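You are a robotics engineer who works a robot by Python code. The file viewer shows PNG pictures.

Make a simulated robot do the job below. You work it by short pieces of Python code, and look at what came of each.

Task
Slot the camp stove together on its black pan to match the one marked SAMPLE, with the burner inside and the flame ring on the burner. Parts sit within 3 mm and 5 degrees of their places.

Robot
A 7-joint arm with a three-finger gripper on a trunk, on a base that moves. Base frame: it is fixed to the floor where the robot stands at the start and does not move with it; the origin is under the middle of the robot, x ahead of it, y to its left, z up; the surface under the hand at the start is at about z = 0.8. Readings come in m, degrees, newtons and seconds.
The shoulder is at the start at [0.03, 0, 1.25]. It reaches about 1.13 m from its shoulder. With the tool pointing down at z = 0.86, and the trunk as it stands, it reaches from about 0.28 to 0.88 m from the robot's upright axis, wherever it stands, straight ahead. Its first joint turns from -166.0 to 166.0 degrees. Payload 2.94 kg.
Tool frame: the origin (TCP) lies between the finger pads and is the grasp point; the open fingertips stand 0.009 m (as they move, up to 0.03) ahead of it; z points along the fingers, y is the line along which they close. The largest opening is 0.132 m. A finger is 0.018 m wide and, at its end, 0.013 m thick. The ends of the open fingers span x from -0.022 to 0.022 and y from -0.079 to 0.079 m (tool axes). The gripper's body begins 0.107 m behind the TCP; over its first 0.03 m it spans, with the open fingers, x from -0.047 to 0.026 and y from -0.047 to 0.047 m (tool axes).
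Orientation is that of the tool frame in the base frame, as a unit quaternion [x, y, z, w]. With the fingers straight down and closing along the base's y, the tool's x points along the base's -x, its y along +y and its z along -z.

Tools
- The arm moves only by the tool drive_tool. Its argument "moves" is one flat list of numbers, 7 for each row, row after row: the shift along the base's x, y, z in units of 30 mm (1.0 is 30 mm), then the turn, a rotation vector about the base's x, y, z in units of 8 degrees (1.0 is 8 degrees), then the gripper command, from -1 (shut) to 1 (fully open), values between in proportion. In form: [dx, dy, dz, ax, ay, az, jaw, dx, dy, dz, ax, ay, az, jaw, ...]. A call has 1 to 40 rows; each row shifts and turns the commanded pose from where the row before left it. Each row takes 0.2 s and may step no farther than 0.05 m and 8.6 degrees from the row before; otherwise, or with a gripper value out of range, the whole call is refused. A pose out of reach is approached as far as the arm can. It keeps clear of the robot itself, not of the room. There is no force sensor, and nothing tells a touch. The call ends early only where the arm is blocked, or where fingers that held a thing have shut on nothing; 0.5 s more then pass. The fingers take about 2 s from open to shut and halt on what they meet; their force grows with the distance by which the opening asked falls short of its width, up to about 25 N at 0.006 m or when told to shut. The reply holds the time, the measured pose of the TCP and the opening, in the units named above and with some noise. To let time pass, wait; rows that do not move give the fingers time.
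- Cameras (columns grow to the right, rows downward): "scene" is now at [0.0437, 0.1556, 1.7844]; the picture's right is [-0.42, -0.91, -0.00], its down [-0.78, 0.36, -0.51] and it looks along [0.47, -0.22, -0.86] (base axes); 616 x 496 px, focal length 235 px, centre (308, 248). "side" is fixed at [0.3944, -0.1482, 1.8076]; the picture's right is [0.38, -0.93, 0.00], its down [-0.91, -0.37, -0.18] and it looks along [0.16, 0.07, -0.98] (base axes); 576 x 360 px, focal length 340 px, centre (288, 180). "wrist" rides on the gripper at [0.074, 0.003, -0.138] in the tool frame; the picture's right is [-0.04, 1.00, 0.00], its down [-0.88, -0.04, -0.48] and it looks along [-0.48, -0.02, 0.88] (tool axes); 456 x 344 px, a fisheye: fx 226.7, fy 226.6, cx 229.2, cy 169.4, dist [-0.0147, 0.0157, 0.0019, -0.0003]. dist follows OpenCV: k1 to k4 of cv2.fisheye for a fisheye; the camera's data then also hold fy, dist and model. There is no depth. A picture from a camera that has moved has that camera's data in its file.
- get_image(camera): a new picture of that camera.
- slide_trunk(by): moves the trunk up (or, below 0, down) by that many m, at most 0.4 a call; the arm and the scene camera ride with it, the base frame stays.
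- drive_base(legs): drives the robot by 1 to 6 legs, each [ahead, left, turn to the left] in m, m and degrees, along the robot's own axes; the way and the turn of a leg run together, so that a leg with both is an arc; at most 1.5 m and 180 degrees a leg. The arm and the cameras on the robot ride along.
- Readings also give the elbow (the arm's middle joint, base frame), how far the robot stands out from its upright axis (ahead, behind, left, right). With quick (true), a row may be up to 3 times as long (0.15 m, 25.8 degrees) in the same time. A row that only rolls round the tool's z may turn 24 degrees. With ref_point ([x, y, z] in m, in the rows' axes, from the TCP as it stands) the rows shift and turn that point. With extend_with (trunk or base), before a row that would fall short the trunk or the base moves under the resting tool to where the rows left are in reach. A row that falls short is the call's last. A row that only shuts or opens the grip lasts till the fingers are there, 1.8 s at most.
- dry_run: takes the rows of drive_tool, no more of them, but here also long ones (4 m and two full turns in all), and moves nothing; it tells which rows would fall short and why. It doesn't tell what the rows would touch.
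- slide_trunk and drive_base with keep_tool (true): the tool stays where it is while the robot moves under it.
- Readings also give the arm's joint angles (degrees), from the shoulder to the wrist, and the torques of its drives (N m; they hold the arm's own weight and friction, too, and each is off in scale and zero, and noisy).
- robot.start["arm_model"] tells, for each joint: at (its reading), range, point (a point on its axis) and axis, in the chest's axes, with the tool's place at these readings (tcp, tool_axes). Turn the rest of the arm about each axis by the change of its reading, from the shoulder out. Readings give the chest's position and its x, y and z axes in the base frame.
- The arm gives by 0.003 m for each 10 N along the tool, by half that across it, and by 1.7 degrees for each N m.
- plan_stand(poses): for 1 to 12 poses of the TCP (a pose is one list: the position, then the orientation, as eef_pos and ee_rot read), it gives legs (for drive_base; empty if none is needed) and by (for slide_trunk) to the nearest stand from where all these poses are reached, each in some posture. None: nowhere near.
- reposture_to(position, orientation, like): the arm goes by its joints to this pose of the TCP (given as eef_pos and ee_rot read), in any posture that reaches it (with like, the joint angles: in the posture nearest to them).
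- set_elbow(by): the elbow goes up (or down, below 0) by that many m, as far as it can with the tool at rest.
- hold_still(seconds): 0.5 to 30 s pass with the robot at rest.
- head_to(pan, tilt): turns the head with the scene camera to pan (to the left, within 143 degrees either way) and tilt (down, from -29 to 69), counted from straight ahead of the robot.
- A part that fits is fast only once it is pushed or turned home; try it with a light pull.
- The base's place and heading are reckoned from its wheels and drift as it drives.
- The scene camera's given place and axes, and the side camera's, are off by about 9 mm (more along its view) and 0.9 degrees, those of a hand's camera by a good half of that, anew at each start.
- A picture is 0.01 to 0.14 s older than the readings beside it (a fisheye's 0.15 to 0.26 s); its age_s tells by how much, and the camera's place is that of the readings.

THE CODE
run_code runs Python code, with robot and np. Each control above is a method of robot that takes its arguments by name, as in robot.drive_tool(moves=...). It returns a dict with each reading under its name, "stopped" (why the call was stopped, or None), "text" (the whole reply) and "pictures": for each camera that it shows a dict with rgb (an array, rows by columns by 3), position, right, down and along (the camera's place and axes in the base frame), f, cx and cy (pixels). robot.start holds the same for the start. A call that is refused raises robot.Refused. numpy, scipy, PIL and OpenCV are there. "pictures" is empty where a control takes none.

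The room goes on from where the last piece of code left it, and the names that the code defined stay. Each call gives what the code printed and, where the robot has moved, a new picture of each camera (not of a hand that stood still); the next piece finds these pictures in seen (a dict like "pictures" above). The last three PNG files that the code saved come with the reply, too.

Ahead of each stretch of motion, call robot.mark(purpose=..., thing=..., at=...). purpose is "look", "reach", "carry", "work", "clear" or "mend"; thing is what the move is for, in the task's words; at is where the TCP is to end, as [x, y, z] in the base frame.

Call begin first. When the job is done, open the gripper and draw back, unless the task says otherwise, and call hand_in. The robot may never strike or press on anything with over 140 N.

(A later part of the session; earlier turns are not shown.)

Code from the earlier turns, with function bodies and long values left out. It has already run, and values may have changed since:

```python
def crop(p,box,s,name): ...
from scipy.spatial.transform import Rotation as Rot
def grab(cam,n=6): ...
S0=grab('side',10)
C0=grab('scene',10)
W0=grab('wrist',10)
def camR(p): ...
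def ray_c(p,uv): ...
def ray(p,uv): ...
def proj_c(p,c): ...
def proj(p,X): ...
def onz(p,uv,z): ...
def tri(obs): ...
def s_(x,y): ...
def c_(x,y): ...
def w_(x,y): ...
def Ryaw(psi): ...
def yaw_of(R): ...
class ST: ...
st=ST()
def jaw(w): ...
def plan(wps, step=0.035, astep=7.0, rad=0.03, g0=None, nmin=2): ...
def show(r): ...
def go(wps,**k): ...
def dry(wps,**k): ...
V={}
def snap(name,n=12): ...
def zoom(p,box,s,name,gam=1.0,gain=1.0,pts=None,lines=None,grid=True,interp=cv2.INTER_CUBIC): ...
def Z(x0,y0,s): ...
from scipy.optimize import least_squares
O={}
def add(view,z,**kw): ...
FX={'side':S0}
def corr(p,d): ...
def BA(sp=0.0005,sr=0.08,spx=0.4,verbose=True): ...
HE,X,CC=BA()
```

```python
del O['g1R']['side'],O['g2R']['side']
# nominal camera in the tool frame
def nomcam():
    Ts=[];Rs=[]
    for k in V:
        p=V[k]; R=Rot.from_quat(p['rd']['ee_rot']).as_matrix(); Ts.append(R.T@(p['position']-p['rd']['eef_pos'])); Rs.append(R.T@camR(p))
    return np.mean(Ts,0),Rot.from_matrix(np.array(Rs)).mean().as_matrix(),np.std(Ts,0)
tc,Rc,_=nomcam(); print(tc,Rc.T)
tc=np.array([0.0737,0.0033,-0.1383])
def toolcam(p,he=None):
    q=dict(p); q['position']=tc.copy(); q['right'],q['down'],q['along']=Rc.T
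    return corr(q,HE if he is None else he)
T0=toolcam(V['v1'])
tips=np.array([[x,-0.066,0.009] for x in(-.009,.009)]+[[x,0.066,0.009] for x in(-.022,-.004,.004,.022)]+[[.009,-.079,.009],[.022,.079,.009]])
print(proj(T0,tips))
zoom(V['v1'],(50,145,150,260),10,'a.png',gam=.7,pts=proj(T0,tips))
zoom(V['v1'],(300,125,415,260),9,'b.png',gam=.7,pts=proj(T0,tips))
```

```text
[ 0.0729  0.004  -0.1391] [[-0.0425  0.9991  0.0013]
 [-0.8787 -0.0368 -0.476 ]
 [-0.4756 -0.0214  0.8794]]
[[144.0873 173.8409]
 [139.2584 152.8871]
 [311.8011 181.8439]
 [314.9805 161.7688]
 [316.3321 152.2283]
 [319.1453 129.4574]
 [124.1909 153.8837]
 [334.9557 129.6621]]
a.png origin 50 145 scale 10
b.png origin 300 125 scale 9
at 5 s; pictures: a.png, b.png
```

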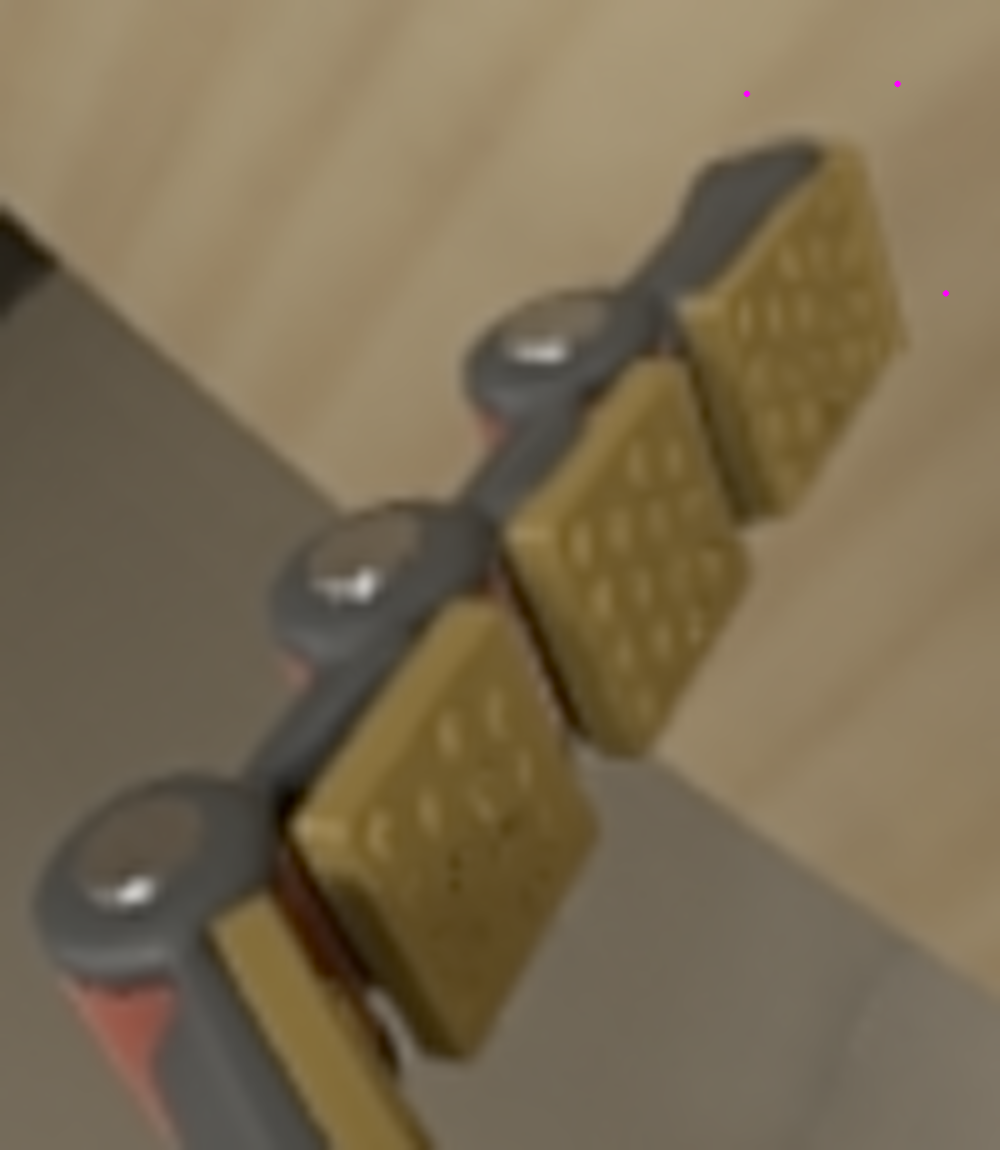

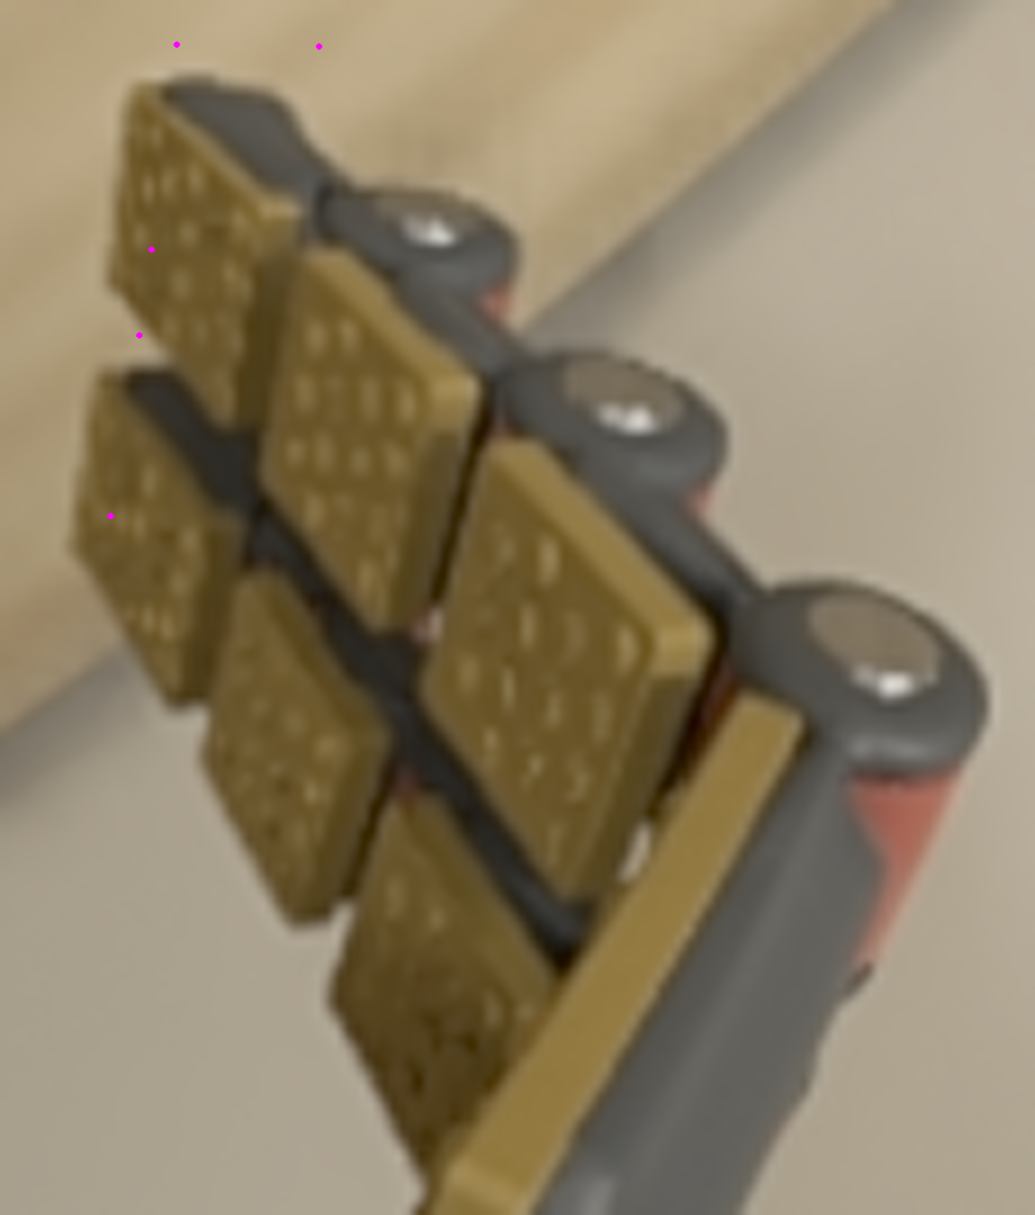

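```python
za=Z(50,145,10); zb=Z(300,125,9)
FUV=np.array([za(910,345),za(858,140),zb(70,547),zb(103,370),zb(108,283),zb(130,84)]); FX3=tips[:6].copy()
def BA(sp=0.0005,sr=0.08,spx=0.4,verbose=True):
    names=[k for k in O if len(O[k])>=2]; views=sorted({v for k in names for v in O[k]})
    base=lambda v: V[v] if v in V else FX[v]
    X0=np.array([tri([(base(v),uv) for v,uv in O[k].items()])[0] for k in names])
    idx={v:[i for i,k in enumerate(names) if v in O[k]] for v in views}; uv={v:np.array([O[names[i]][v] for i in idx[v]]) for v in views}
    nv=len(views)
    def cams(x):
        return {v:corr(base(v),(x[:6] if v in V else 0)+x[6+6*i:12+6*i]) for i,v in enumerate(views)}
    def f(x):
        X=x[6+6*nv:-1].reshape(-1,3); c=cams(x); r=[x[:3]/0.004,x[3:6]/np.radians(.5),[x[-1]/0.0006]]
        r.append(((proj(toolcam(V['v1'],x[:6]),FX3+[0,0,x[-1]])-FUV)/0.6).ravel())
        for i,v in enumerate(views):
            d=x[6+6*i:12+6*i]; r+=[d[:3]/(sp if v in V else .012),d[3:]/np.radians(sr if v in V else 1)]
        for v in views: r.append(((proj(c[v],X[idx[v]])-uv[v])/spx).ravel())
        return np.concatenate(r)
    s=least_squares(f,np.r_[np.zeros(6+6*nv),X0.ravel(),0],loss='soft_l1',f_scale=2,x_scale=1e-3)
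    X=dict(zip(names,s.x[6+6*nv:-1].reshape(-1,3))); c=cams(s.x); sd=np.sqrt(np.diag(np.linalg.inv(s.jac.T@s.jac)))
    print('he mm',s.x[:3]*1e3,'+-',sd[:3]*1e3,'deg',np.degrees(s.x[3:6]),'+-',np.degrees(sd[3:6]),'dz tip',s.x[-1])
    print('finger res',np.round(proj(toolcam(V['v1'],s.x[:6]),FX3+[0,0,s.x[-1]])-FUV,1).tolist())
    for i,v in enumerate(views): print(v,np.round(s.x[6+6*i:9+6*i]*1e3,2),np.round(np.degrees(s.x[9+6*i:12+6*i]),2))
    if verbose:
        for j,k in enumerate(names): print(k,X[k],np.round(sd[6+6*nv+3*j:9+6*nv+3*j]*1e3,1),{v:float(np.round(np.linalg.norm(proj(c[v],X[k])[0]-u),1)) for v,u in O[k].items()})
    return s.x[:6],X,c
HE,X,CC=BA()
```

```text
he mm [ 2.8143 -2.7197  0.8865] +- [0.6141 0.6563 0.7435] deg [-0.3312  0.5129  0.2884] +- [0.197  0.1665 0.1272] dz tip -2.0901994906210136e-05
finger res [[-0.0, -0.5], [0.0, -0.5], [0.1, 0.4], [-0.5, 0.2], [0.2, 0.4], [0.4, -0.2]]
side [  9.09   1.71 -10.66] [ 0.14  0.4  -0.54]
v0 [ 0.01  0.05 -0.01] [-0.04 -0.01  0.02]
v1 [-0.6  -0.13 -0.42] [ 0.05 -0.06 -0.14]
v2 [0.39 0.22 0.55] [-0.02  0.07  0.04]
gear1 [ 0.4184 -0.2198  0.8114] [0.9 0.9 1.5] {'v0': 0.2, 'v1': 0.2, 'v2': 0.3, 'side': 0.1}
screwN [0.4375 0.0776 0.8058] [1.2 1.9 2.7] {'v0': 0.0, 'side': 0.1}
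hookA [ 0.5452 -0.213   0.8047] [0.9 0.9 1.5] {'v0': 0.1, 'v1': 0.2, 'v2': 0.2, 'side': 0.1}
hookB [ 0.4485 -0.2886  0.8035] [0.9 0.9 1.7] {'v0': 0.1, 'v1': 0.2, 'v2': 0.2, 'side': 0.0}
gp1 [0.7532 0.1921 0.804 ] [1.6 1.6 2.5] {'v0': 0.2, 'v1': 0.4, 'v2': 0.3, 'side': 0.2}
gp2 [0.7251 0.1911 0.8267] [1.7 1.7 2.9] {'v0': 0.5, 'v2': 0.3, 'side': 0.9}
gear2 [ 0.8493 -0.0796  0.8134] [1.6 1.1 2.1] {'v0': 0.1, 'v2': 0.1, 'side': 0.1}
sFR [ 0.636  -0.2755  0.8303] [1.  1.  1.7] {'v0': 0.1, 'v1': 0.0}
stabR [ 0.6349 -0.2248  0.8287] [1.  0.9 1.7] {'v0': 0.3, 'v1': 0.2}
stabL [ 0.6513 -0.1938  0.831 ] [1.  0.9 1.8] {'v0': 0.2, 'v1': 0.1}
cross [ 0.7132 -0.2466  0.9259] [1.1 0.9 1.5] {'v0': 0.5, 'v1': 0.3}
sorR [ 0.6847 -0.2956  0.9253] [1.  0.9 1.6] {'v0': 0.8, 'v1': 0.5}
sorL [ 0.7387 -0.1965  0.9256] [1.2 0.8 1.6] {'v0': 0.4, 'v1': 0.2}
sredB [ 0.7532 -0.2691  0.9259] [1.3 1.  1.6] {'v0': 0.3, 'v1': 0.2}
sredF [ 0.6683 -0.2227  0.9256] [0.9 0.8 1.5] {'v0': 0.8, 'v1': 0.4}
sgFL [ 0.7063 -0.1797  0.9118] [1.1 0.8 1.7] {'v0': 0.6, 'v1': 0.3}
sgBL [ 0.7686 -0.2136  0.9125] [1.4 0.9 1.7] {'v0': 0.1, 'v1': 0.1}
sgBR [ 0.7157 -0.3134  0.9103] [1.2 1.  1.6] {'v0': 0.3, 'v1': 0.2}
sFL [ 0.6944 -0.1671  0.8304] [1.2 0.9 2. ] {'v0': 0.4, 'v1': 0.3}
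s1L [0.5017 0.1181 0.8838] [1.2 1.8 2.3] {'v0': 0.2, 'side': 0.2}
s1R [0.4875 0.0204 0.8857] [0.8 0.8 1.4] {'v0': 0.1, 'v2': 0.1, 'side': 0.2}
s2L [0.5389 0.1101 0.887 ] [0.8 0.8 1.9] {'v0': 0.2, 'v2': 0.1, 'side': 0.5}
s2R [0.5251 0.015  0.8861] [0.8 0.8 1.5] {'v0': 0.1, 'v2': 0.1, 'side': 0.2}
g1L [0.5775 0.1138 0.8854] [0.8 0.9 2. ] {'v0': 0.1, 'v2': 0.0, 'side': 0.2}
g1R [0.5618 0.0015 0.8863] [0.8 0.8 1.5] {'v0': 0.5, 'v2': 0.2}
burn [0.6039 0.2361 0.8424] [1.1 1.8 2.9] {'v0': 0.4, 'v2': 0.1, 'side': 0.3}
pFR [0.7096 0.0078 0.7992] [1.3 1.  2.4] {'v1': 0.3, 'v2': 0.3, 'side': 0.1}
pFL [0.7456 0.128  0.7966] [2.4 2.8 5.1] {'v1': 0.0, 'side': 0.1}
pBL [0.8443 0.0977 0.8003] [3.4 2.4 5. ] {'v1': 0.0, 'side': 0.0}
pBR [ 0.8106 -0.0213  0.801 ] [1.8 1.1 2.5] {'v1': 0.1, 'v2': 0.1, 'side': 0.2}
tabR [0.6977 0.057  0.7985] [1.3 1.1 2.4] {'v1': 0.2, 'v2': 0.1, 'side': 0.2}
tabL [0.7079 0.0907 0.7985] [1.4 1.2 2.5] {'v1': 0.1, 'v2': 0.3, 'side': 0.5}
screwF [0.5874 0.0552 0.8089] [1.1 1.  4.6] {'v2': 0.1, 'side': 0.1}
g2L [0.6148 0.1076 0.8868] [1.9 1.1 7.1] {'v2': 0.0, 'side': 0.1}
at 5 s; pictures: none, as the robot has not moved
```

```python
def tool_of(p):
    R=camR(p)@Rc.T; return p['position']-R@tc,R
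def cur():
    p=robot.get_image(camera='wrist')['pictures']['wrist']; t,R=tool_of(p)
    print('cam-derived tcp',t,'vs cmd mm',np.round((t-st.p)*1e3,2),'rot',np.round(np.degrees(Rot.from_matrix(R@st.R.T).as_rotvec()),2)); return t,R
for k in V:
    t,R=tool_of(V[k]); print(k,np.round((t-V[k]['cmd'][0])*1e3,2),np.round(np.degrees(Rot.from_matrix(R@V[k]['cmd'][1].T).as_rotvec()),2))
r=go([((0.606,0.215,0.975),Ryaw(-18),jaw(0.085)),((0.604,0.236,0.915),Ryaw(-16),jaw(0.075))])
cur(); snap('v3'); zoom(V['v3'],(0,0,456,344),3,'a.png')
```

```text
v0 [ 0.54 -0.48  1.26] [-0.09 -0.01 -0.02]
v1 [1.12 1.3  0.8 ] [-0.39  0.13 -0.11]
v2 [-1.69  1.81  3.36] [-0.44  0.05  0.07]
t 7.7 stop None pos [0.6036 0.237  0.9175] err mm [-0.4  1.   2.5] rot err [-0.31  0.27  0.02] w 0.0747
  q [-22.5, 33.7, 28.8, 82.2, -0.5, 35.3, 38.9] tau [-2.43, -31.52, -19.69, -12.45, 0.17, 0.06, 0.19] chest [0.0058, 0.0035, 1.2491] [0.0008, 0.0024, 0.2]
cam-derived tcp [0.6043 0.2374 0.9179] vs cmd mm [0.31 1.44 2.86] rot [-0.38  0.09 -0.04]
a.png origin 0 0 scale 3
at 8 s; pictures: scene, wrist, side, a.png
```

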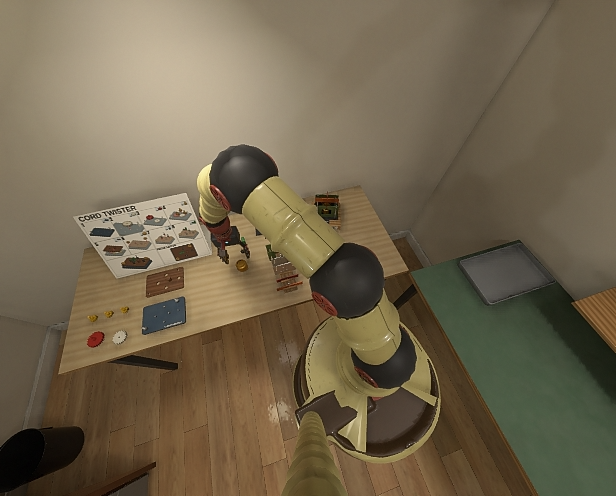

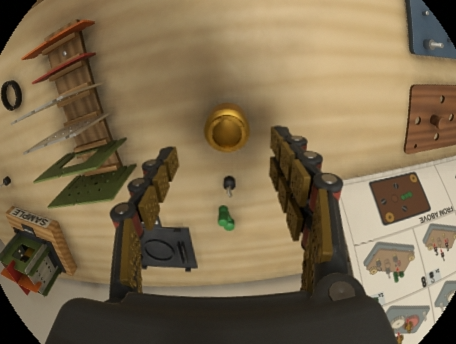

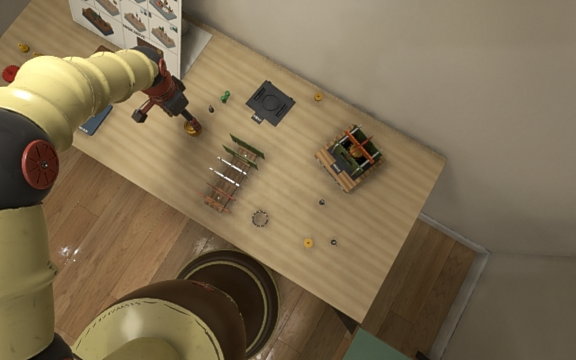

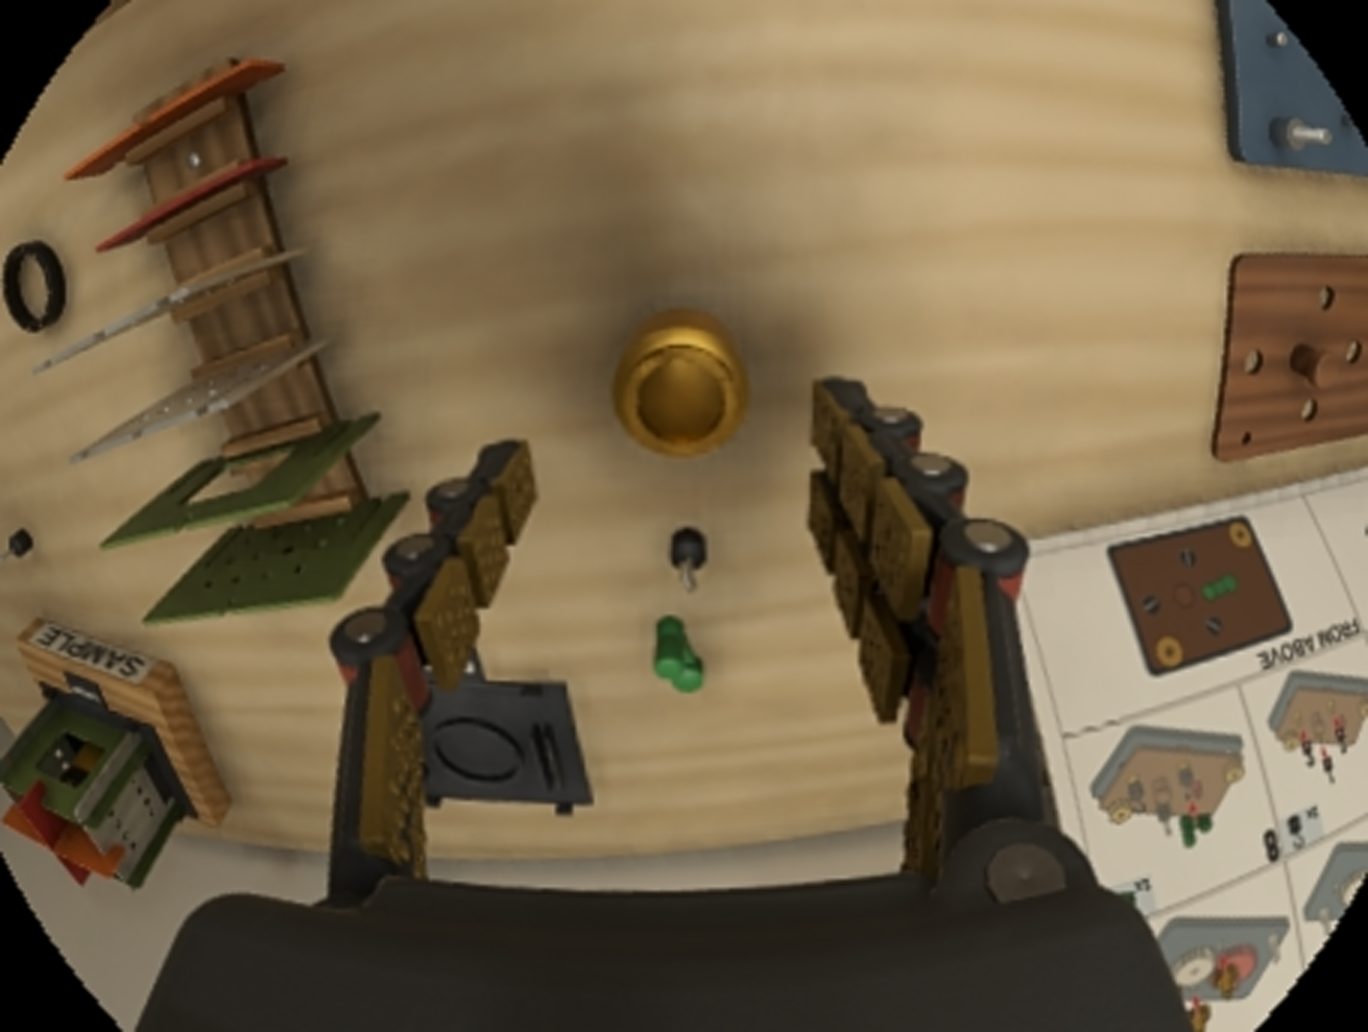

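```python
zoom(V['v3'],(0,10,145,215),6,'a.png',gam=.8)
zoom(V['v3'],(150,95,300,185),9,'b.png',gam=.7)
zoom(V['v3'],(135,195,245,280),11,'c.png',gam=.7)
```

```text
a.png origin 0 10 scale 6
b.png origin 150 95 scale 9
c.png origin 135 195 scale 11
at 8 s; pictures: a.png, b.png, c.png
```

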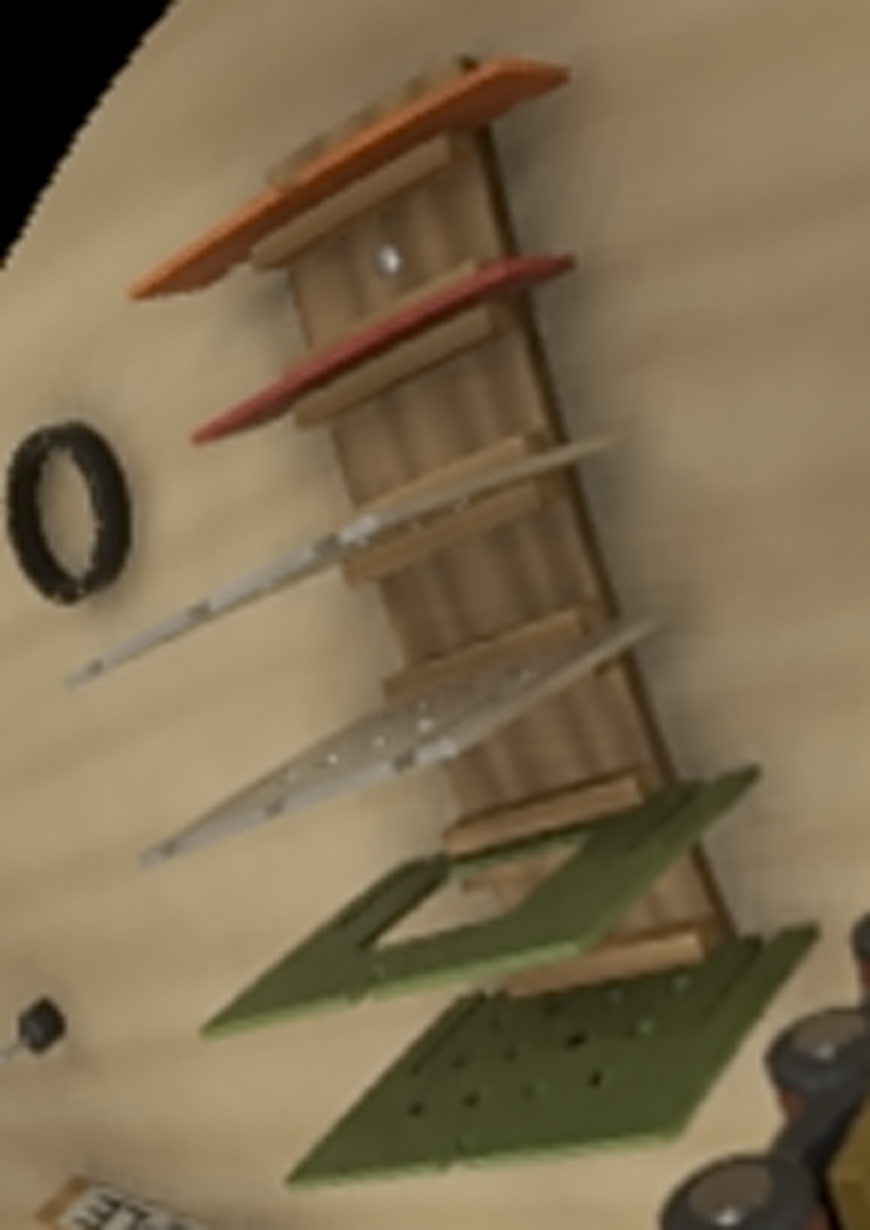

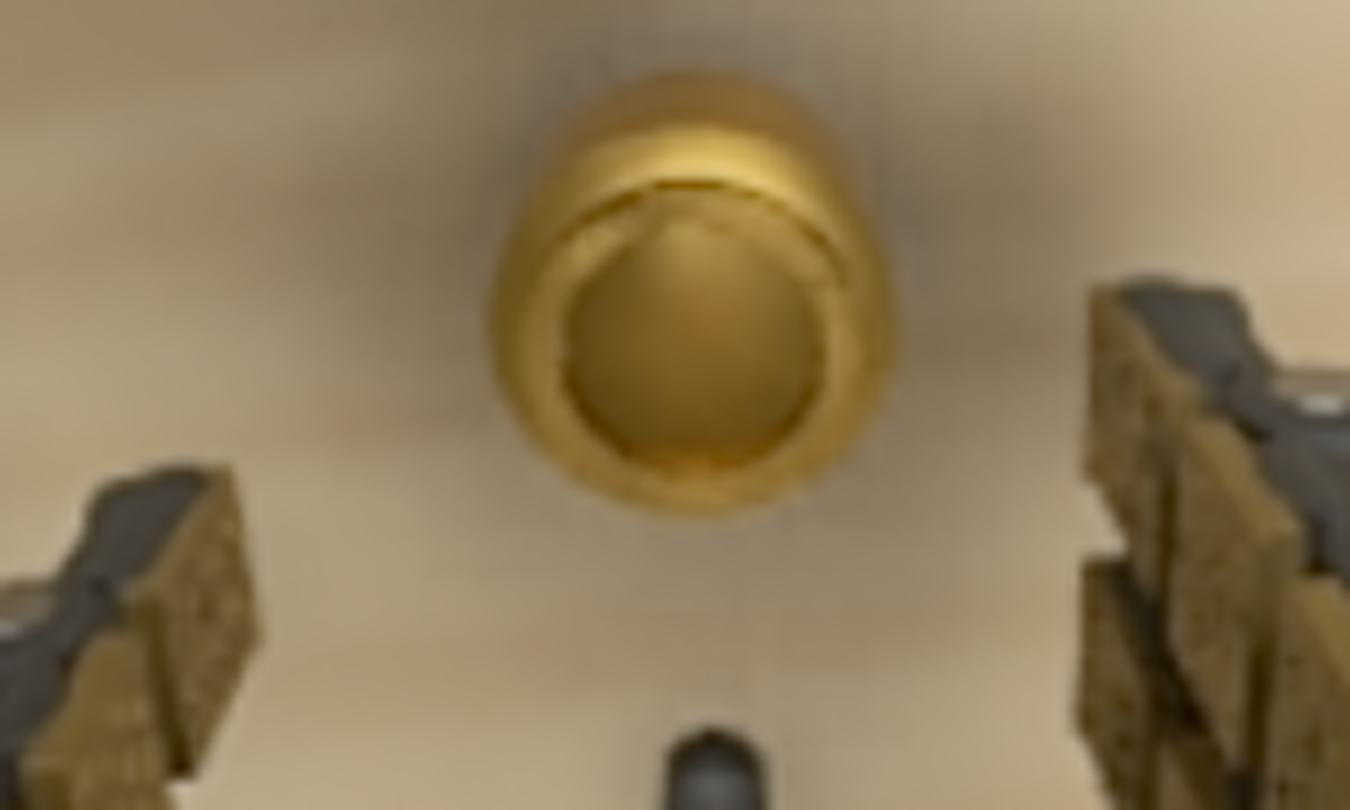

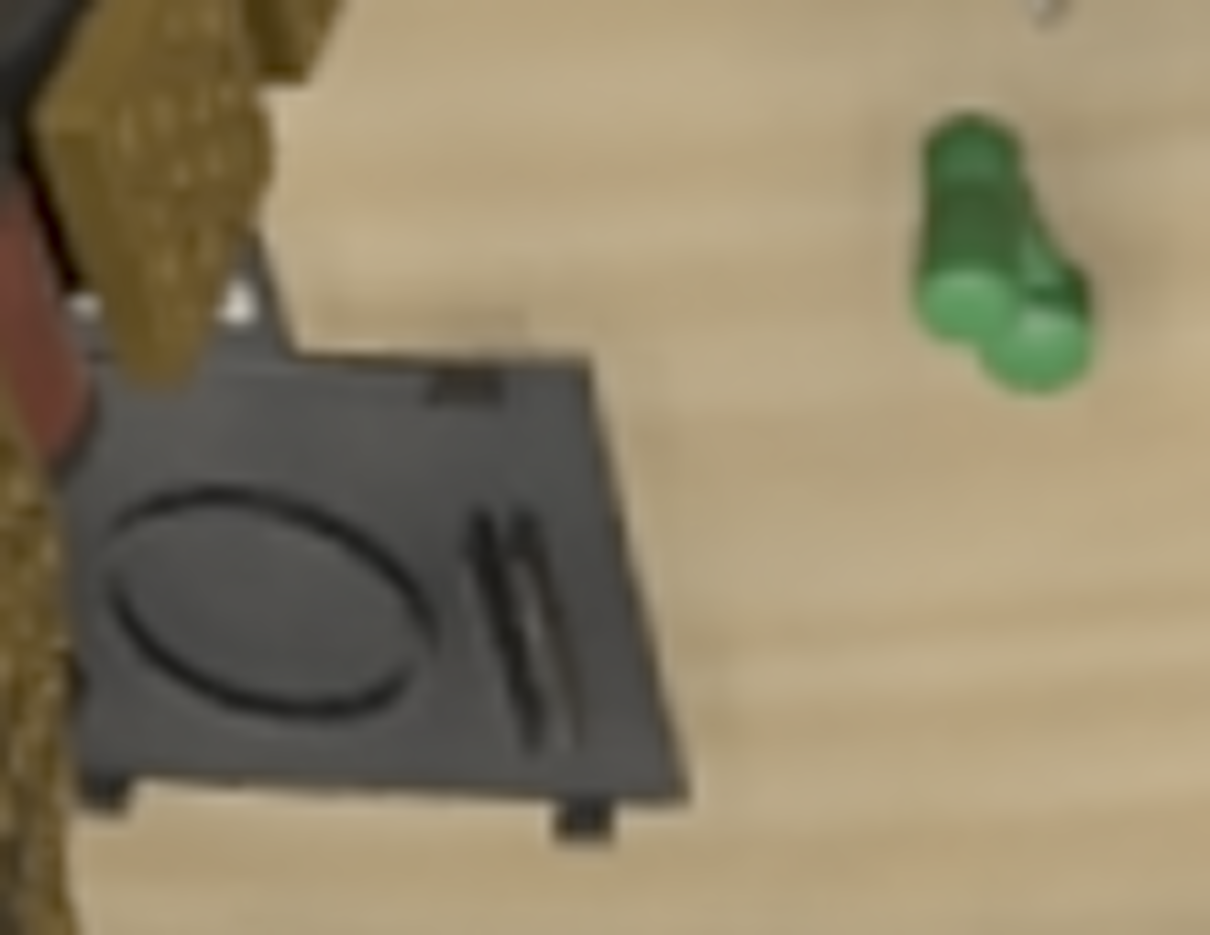

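```python
add('v3',Z(0,10,6),screwN=(388,260),s1R=(66,685),s1L=(376,522),s2R=(139,863),s2L=(457,746),g1R=(200,1034),g1L=(580,948),g2R=(287,1187),g2L=(675,1135),orR=(129,296),orL=(503,62),rdR=(192,441),rdL=(520,261),hookA=(41,1025))
add('v3',Z(150,95,9),burn=(694,350))
add('v3',Z(135,195,11),pFL=(590,358),pBL=(692,806),gp2=(966,304),gp1=(1035,354))
add('v2',Z(130,0,8),rdR=(110,150))
add('v0',Z(370,95,9),orL=(640,246),rdL=(578,381))
add('side',Z(190,125,11),orL=(82,738),rdL=(185,637))
del O['gp2']['side']
HE,X,CC=BA()
def fing(p,uvs,xs,w):
    T=toolcam(p); d=ray(T,uvs); out=[]
    for di,(x,sg) in zip(d,xs):
        a=T['position']+di*(x-T['position'][0])/di[0]; b=T['position']+di*(sg*w/2-T['position'][1])/di[1]; print('by x',a,'by y',b)
z=Z(150,95,9)
fing(V['v3'],[z(262,637),z(230,465),z(1076,720),z(1083,560),z(1085,475),z(1090,286)],[(-.009,-1),(.009,-1),(-.022,1),(-.004,1),(.004,1),(.022,1)],0.0747)
def circ(c,r,z,n=48):
    t=np.linspace(0,2*np.pi,n+1); return np.c_[c[0]+r*np.cos(t),c[1]+r*np.sin(t),np.full(n+1,z)]
b=X['burn']
for v,box,nm in(('v3',(195,95,260,160),'a.png'),('v2',(310,10,370,65),'b.png')):
    zoom(V[v],box,14,nm,gam=.7,lines=[proj(CC[v],c) for c in(circ(b,.0145,b[2]),circ(b,.019,b[2]),circ(b,.023,b[2]-.008),circ(b,.023,.8))])
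```

```text
he mm [ 3.7113 -2.9894  0.8706] +- [0.4299 0.573  0.7411] deg [-0.4131  0.2543  0.3044] +- [0.1601 0.109  0.0887] dz tip -2.0263334829574225e-05
finger res [[0.0, -0.5], [0.0, -0.4], [0.1, 0.4], [-0.6, 0.2], [0.1, 0.4], [0.2, -0.2]]
side [  7.87  -0.48 -11.19] [ 0.01  0.5  -0.42]
v0 [ 0.05 -0.21 -0.11] [-0.03  0.03  0.02]
v1 [-0.35  0.01 -0.34] [ 0.03 -0.   -0.12]
v2 [1.1  0.36 1.45] [-0.04  0.08  0.09]
v3 [-0.35 -0.15 -0.41] [ 0.03 -0.1  -0.05]
gear1 [ 0.4183 -0.2201  0.811 ] [0.8 0.8 1.4] {'v0': 0.0, 'v1': 0.2, 'v2': 0.2, 'side': 0.1}
screwN [0.4385 0.0775 0.8041] [0.8 0.9 1.3] {'v0': 0.1, 'side': 0.1, 'v3': 0.1}
hookA [ 0.5453 -0.2137  0.8038] [0.8 0.7 1.3] {'v0': 0.1, 'v1': 0.2, 'v2': 0.3, 'side': 0.1, 'v3': 0.2}
hookB [ 0.4483 -0.289   0.8034] [0.9 0.8 1.5] {'v0': 0.1, 'v1': 0.2, 'v2': 0.2, 'side': 0.0}
gp1 [0.7533 0.1899 0.8057] [1.1 0.8 1.6] {'v0': 0.5, 'v1': 0.7, 'v2': 0.6, 'side': 0.2, 'v3': 0.9}
gp2 [0.726  0.1905 0.8263] [1.1 0.8 1.6] {'v0': 0.6, 'v2': 0.3, 'v3': 0.1}
gear2 [ 0.8501 -0.0807  0.8127] [1.5 0.9 1.9] {'v0': 0.1, 'v2': 0.1, 'side': 0.0}
sFR [ 0.6362 -0.2762  0.83  ] [1.  0.9 1.6] {'v0': 0.0, 'v1': 0.0}
stabR [ 0.6352 -0.2255  0.8282] [1.  0.8 1.6] {'v0': 0.2, 'v1': 0.2}
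stabL [ 0.6517 -0.1944  0.8304] [1.  0.8 1.7] {'v0': 0.2, 'v1': 0.1}
cross [ 0.7138 -0.2471  0.9256] [1.  0.8 1.5] {'v0': 0.5, 'v1': 0.3}
sorR [ 0.685  -0.2962  0.9252] [1.  0.9 1.5] {'v0': 0.7, 'v1': 0.5}
sorL [ 0.7394 -0.197   0.925 ] [1.2 0.8 1.6] {'v0': 0.4, 'v1': 0.2}
sredB [ 0.7538 -0.2698  0.9256] [1.2 0.9 1.5] {'v0': 0.3, 'v1': 0.2}
sredF [ 0.6688 -0.2231  0.9252] [0.9 0.8 1.4] {'v0': 0.7, 'v1': 0.4}
sgFL [ 0.707  -0.1802  0.9112] [1.  0.7 1.6] {'v0': 0.6, 'v1': 0.3}
sgBL [ 0.7693 -0.2143  0.912 ] [1.4 0.8 1.6] {'v0': 0.1, 'v1': 0.1}
sgBR [ 0.7161 -0.3141  0.9102] [1.1 0.9 1.5] {'v0': 0.2, 'v1': 0.2}
sFL [ 0.695  -0.1678  0.8296] [1.1 0.8 2. ] {'v0': 0.4, 'v1': 0.3}
s1L [0.5024 0.1162 0.8841] [0.6 0.9 1.2] {'v0': 0.3, 'side': 0.7, 'v3': 0.2}
s1R [0.4882 0.0207 0.8838] [0.6 0.7 1.1] {'v0': 0.2, 'v2': 0.2, 'side': 0.2, 'v3': 0.2}
s2L [0.54   0.1108 0.8841] [0.6 0.6 1.1] {'v0': 0.4, 'v2': 0.2, 'side': 0.4, 'v3': 0.2}
s2R [0.5259 0.0151 0.8841] [0.6 0.7 1.1] {'v0': 0.2, 'v2': 0.2, 'side': 0.2, 'v3': 0.2}
g1L [0.5787 0.1139 0.8844] [0.6 0.6 1.1] {'v0': 0.3, 'v2': 0.2, 'side': 0.3, 'v3': 0.1}
g1R [0.5625 0.0014 0.8841] [0.6 0.7 1.1] {'v0': 0.7, 'v2': 0.1, 'v3': 0.4}
burn [0.6059 0.2378 0.8381] [0.8 0.7 1.6] {'v0': 0.5, 'v2': 0.2, 'side': 0.4, 'v3': 0.2}
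pFR [0.7104 0.0073 0.7984] [1.2 0.8 2.2] {'v1': 0.3, 'v2': 0.2, 'side': 0.1}
pFL [0.7452 0.1259 0.7975] [1.1 0.8 1.5] {'v1': 0.3, 'side': 0.3, 'v3': 0.4}
pBL [0.8454 0.0969 0.7994] [1.4 0.9 1.7] {'v1': 0.1, 'side': 0.1, 'v3': 0.2}
pBR [ 0.8113 -0.0221  0.8004] [1.7 0.8 2.4] {'v1': 0.1, 'v2': 0.2, 'side': 0.1}
tabR [0.6986 0.0566 0.7977] [1.1 0.8 2.3] {'v1': 0.1, 'v2': 0.1, 'side': 0.2}
tabL [0.7088 0.0902 0.7977] [1.2 0.9 2.4] {'v1': 0.0, 'v2': 0.2, 'side': 0.4}
screwF [0.5885 0.055  0.8065] [0.9 0.8 4.5] {'v2': 0.0, 'side': 0.1}
g2L [0.6167 0.1081 0.8829] [0.7 0.7 1.2] {'v2': 0.1, 'side': 0.0, 'v3': 0.0}
g2R [ 0.6002 -0.0044  0.8837] [0.7 1.  1.5] {'v2': 0.3, 'v3': 0.3}
orL [0.428  0.1359 0.8289] [0.8 0.8 1.3] {'v3': 0.1, 'v0': 0.1, 'side': 0.5}
rdR [0.4505 0.0256 0.8287] [0.8 1.  1.6] {'v3': 0.0, 'v2': 0.0}
rdL [0.4646 0.1237 0.8278] [0.7 0.8 1.3] {'v3': 0.1, 'v0': 0.2, 'side': 0.5}
by x [-0.009  -0.0381  0.0286] by y [-0.0076 -0.0374  0.0259]
by x [ 0.009  -0.0381  0.0271] by y [ 0.0101 -0.0374  0.0244]
by x [-0.022   0.0377  0.0294] by y [-0.021   0.0374  0.0277]
by x [-0.004   0.0372  0.0271] by y [-0.0043  0.0374  0.0277]
by x [0.004  0.0373 0.0278] by y [0.0038 0.0373 0.0282]
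by x [0.022  0.037  0.0266] by y [0.0214 0.0373 0.0284]
a.png origin 195 95 scale 14
b.png origin 310 10 scale 14
at 8 s; pictures: a.png, b.png
```

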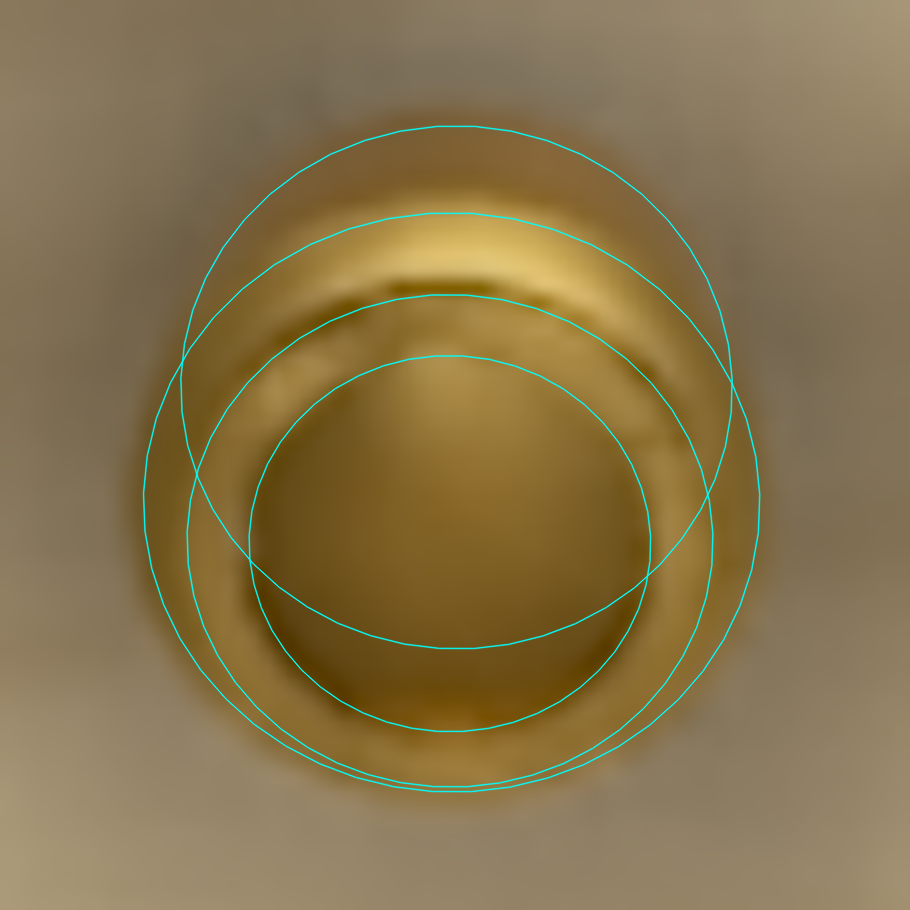

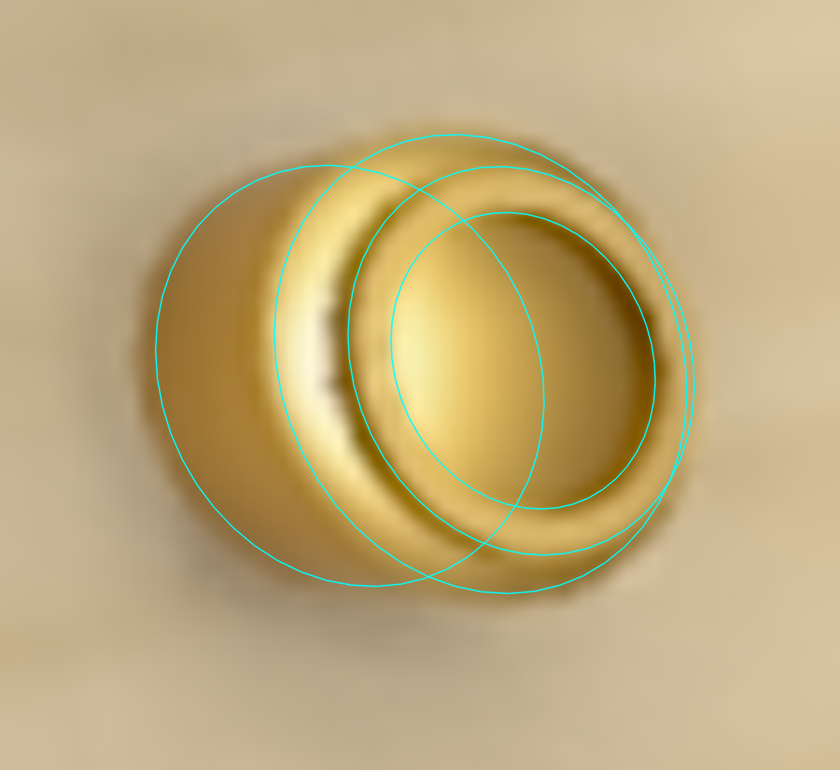

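```python
def sync():
    t,R=cur(); r=st.r
    st.p=(t+np.array(r['eef_pos']))/2; st.R=Rot.from_matrix(np.array([R,Rot.from_quat(r['ee_rot']).as_matrix()])).mean().as_matrix()
def grip(g):
    r=robot.drive_tool(moves=[0,0,0,0,0,0,float(g)]); st.g=g; st.r=r; show(r); return r
sync()
robot.mark(purpose='reach',thing='burner',at=[0.606,0.2378,0.842])
go([((0.606,0.2378,0.842),Ryaw(-16),jaw(0.068))],step=0.025); cur(); snap('v4')
zoom(V['v4'],(130,90,330,260),6,'a.png',gam=.7)
grip(-1); cur(); snap('v5')
zoom(V['v5'],(130,90,330,260),6,'b.png',gam=.7)
```

```text
cam-derived tcp [0.6043 0.2374 0.9179] vs cmd mm [0.31 1.44 2.86] rot [-0.38  0.09 -0.04]
t 9.2 stop None pos [0.6048 0.2362 0.8416] err mm [-1.2 -1.6 -0.4] rot err [-0.15 -0.21  0.02] w 0.0684
  q [-22.4, 40.7, 30.8, 78.4, -0.3, 29.6, 38.6] tau [-1.83, -33.14, -19.16, -11.69, 0.24, 0.06, 0.21] chest [0.006, 0.0036, 1.2491] [0.0008, 0.0024, 0.2]
cam-derived tcp [0.605  0.2369 0.8411] vs cmd mm [-0.95 -0.9  -0.87] rot [-0.14 -0.14 -0.05]
a.png origin 130 90 scale 6
t 10.7 stop None pos [0.6047 0.2366 0.8416] err mm [-1.3 -1.2 -0.4] rot err [ 0.1  -0.13 -0.1 ] w 0.0474
  q [-22.4, 40.7, 30.8, 78.4, 0.1, 29.5, 38.3] tau [-2.89, -30.68, -18.38, -11.04, 0.12, 0.49, 0.27] chest [0.0058, 0.0034, 1.2491] [0.0008, 0.0024, 0.2]
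cam-derived tcp [0.6042 0.2367 0.8424] vs cmd mm [-1.76 -1.06  0.43] rot [ 0.23 -0.18 -0.1 ]
b.png origin 130 90 scale 6
at 11 s; pictures: scene, wrist, side, a.png, b.png
```

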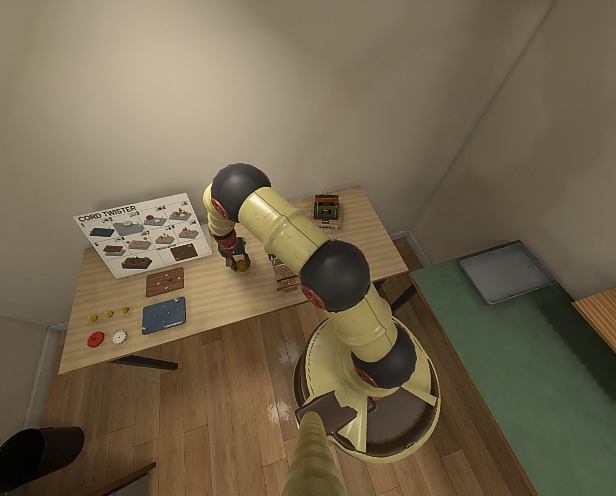

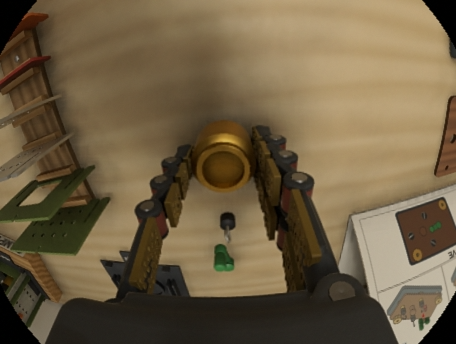

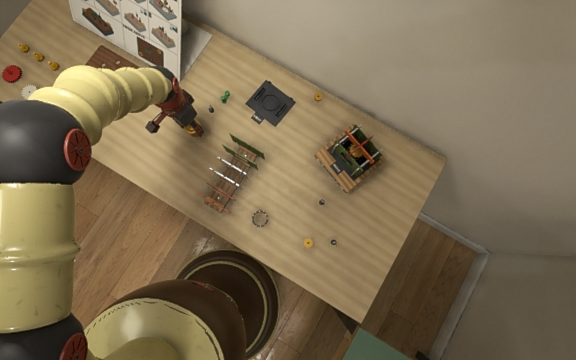

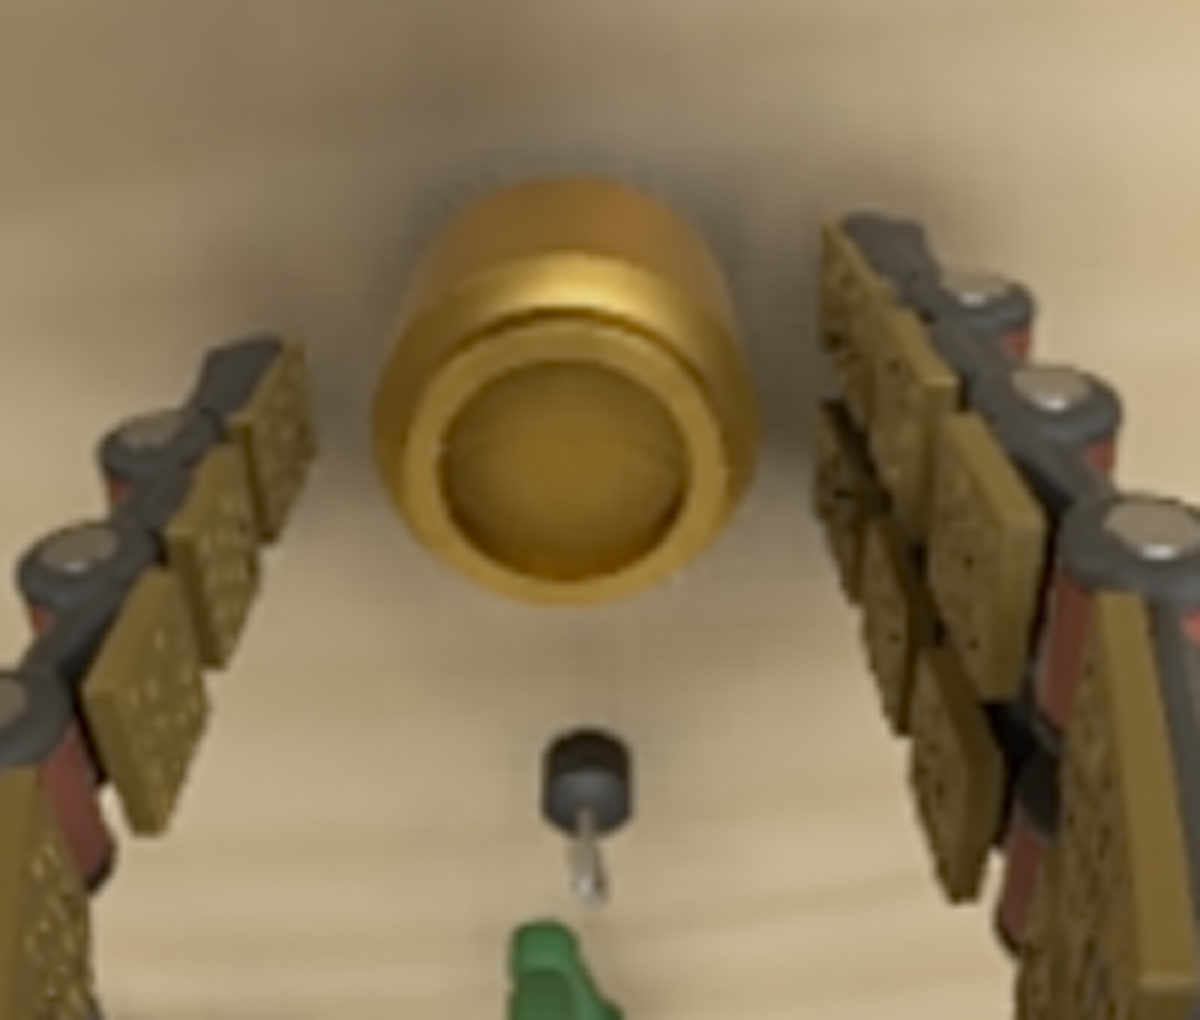

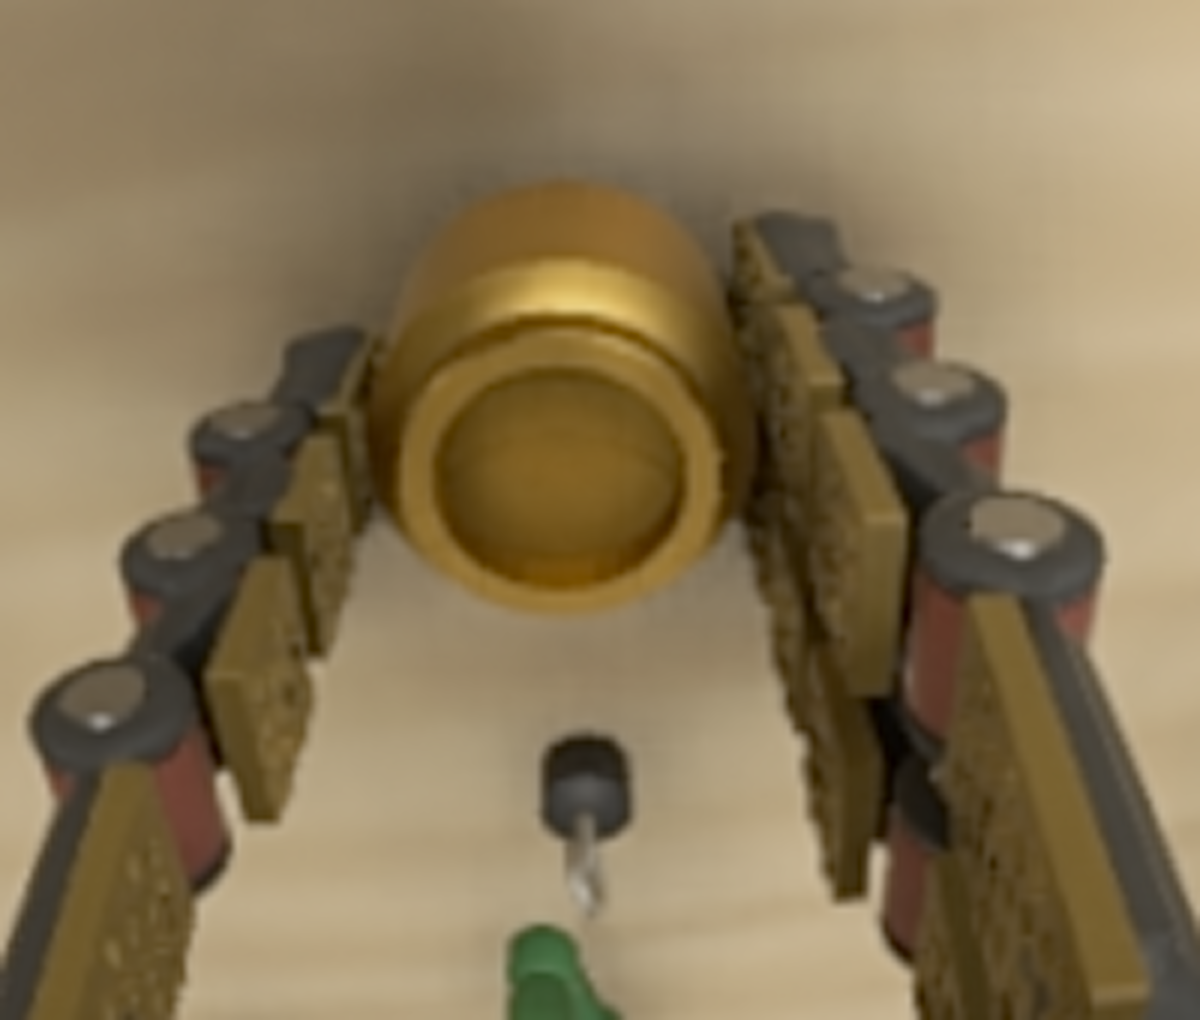

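```python
def fuse(p):
    if 'raw' not in p: p['raw']={k:p[k].copy() for k in('position','right','down','along')}
    t,R=tool_of(p['raw']); t=(t+np.array(p['rd']['eef_pos']))/2
    R=Rot.from_matrix(np.array([R,Rot.from_quat(p['rd']['ee_rot']).as_matrix()])).mean().as_matrix()
    p['position']=t+R@tc; p['right'],p['down'],p['along']=(R@Rc).T; p['tool']=(t,R)
for k in V: fuse(V[k])
_snap=snap
def snap(name,n=12):
    p=_snap(name,n); fuse(p); t,R=p['tool']
    print(name,'tcp',t,'vs cmd mm',np.round((t-st.p)*1e3,2),'rot',np.round(np.degrees(Rot.from_matrix(R@st.R.T).as_rotvec()),2)); return p
robot.mark(purpose='carry',thing='burner',at=[0.778,0.052,0.845])
wp=[((0.606,0.2378,0.925),None,None),((0.778,0.052,0.925),None,None),((0.778,0.052,0.878),None,None)]
dry(wp); go(wp,rad=0.04); snap('v6')
zoom(V['v6'],(130,50,330,220),6,'a.png',gam=.6)
```

```text
13 every row is in reach
t 13.8 stop None pos [0.7772 0.0519 0.8771] err mm [-0.8 -0.1 -0.9] rot err [ 0.   0.  -0.1] w 0.0474
  q [-3.9, 54.4, 19.9, 58.2, 0.0, 46.9, 19.9] tau [-1.85, -39.27, -22.04, -14.71, 0.32, 0.21, 0.24] chest [0.0094, 0.002, 1.2486] [0.0008, 0.0024, 0.2]
v6 tcp [0.7775 0.0519 0.8775] vs cmd mm [-0.52 -0.12 -0.55] rot [ 0.03 -0.01 -0.1 ]
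a.png origin 130 50 scale 6
at 14 s; pictures: scene, wrist, side, a.png
```

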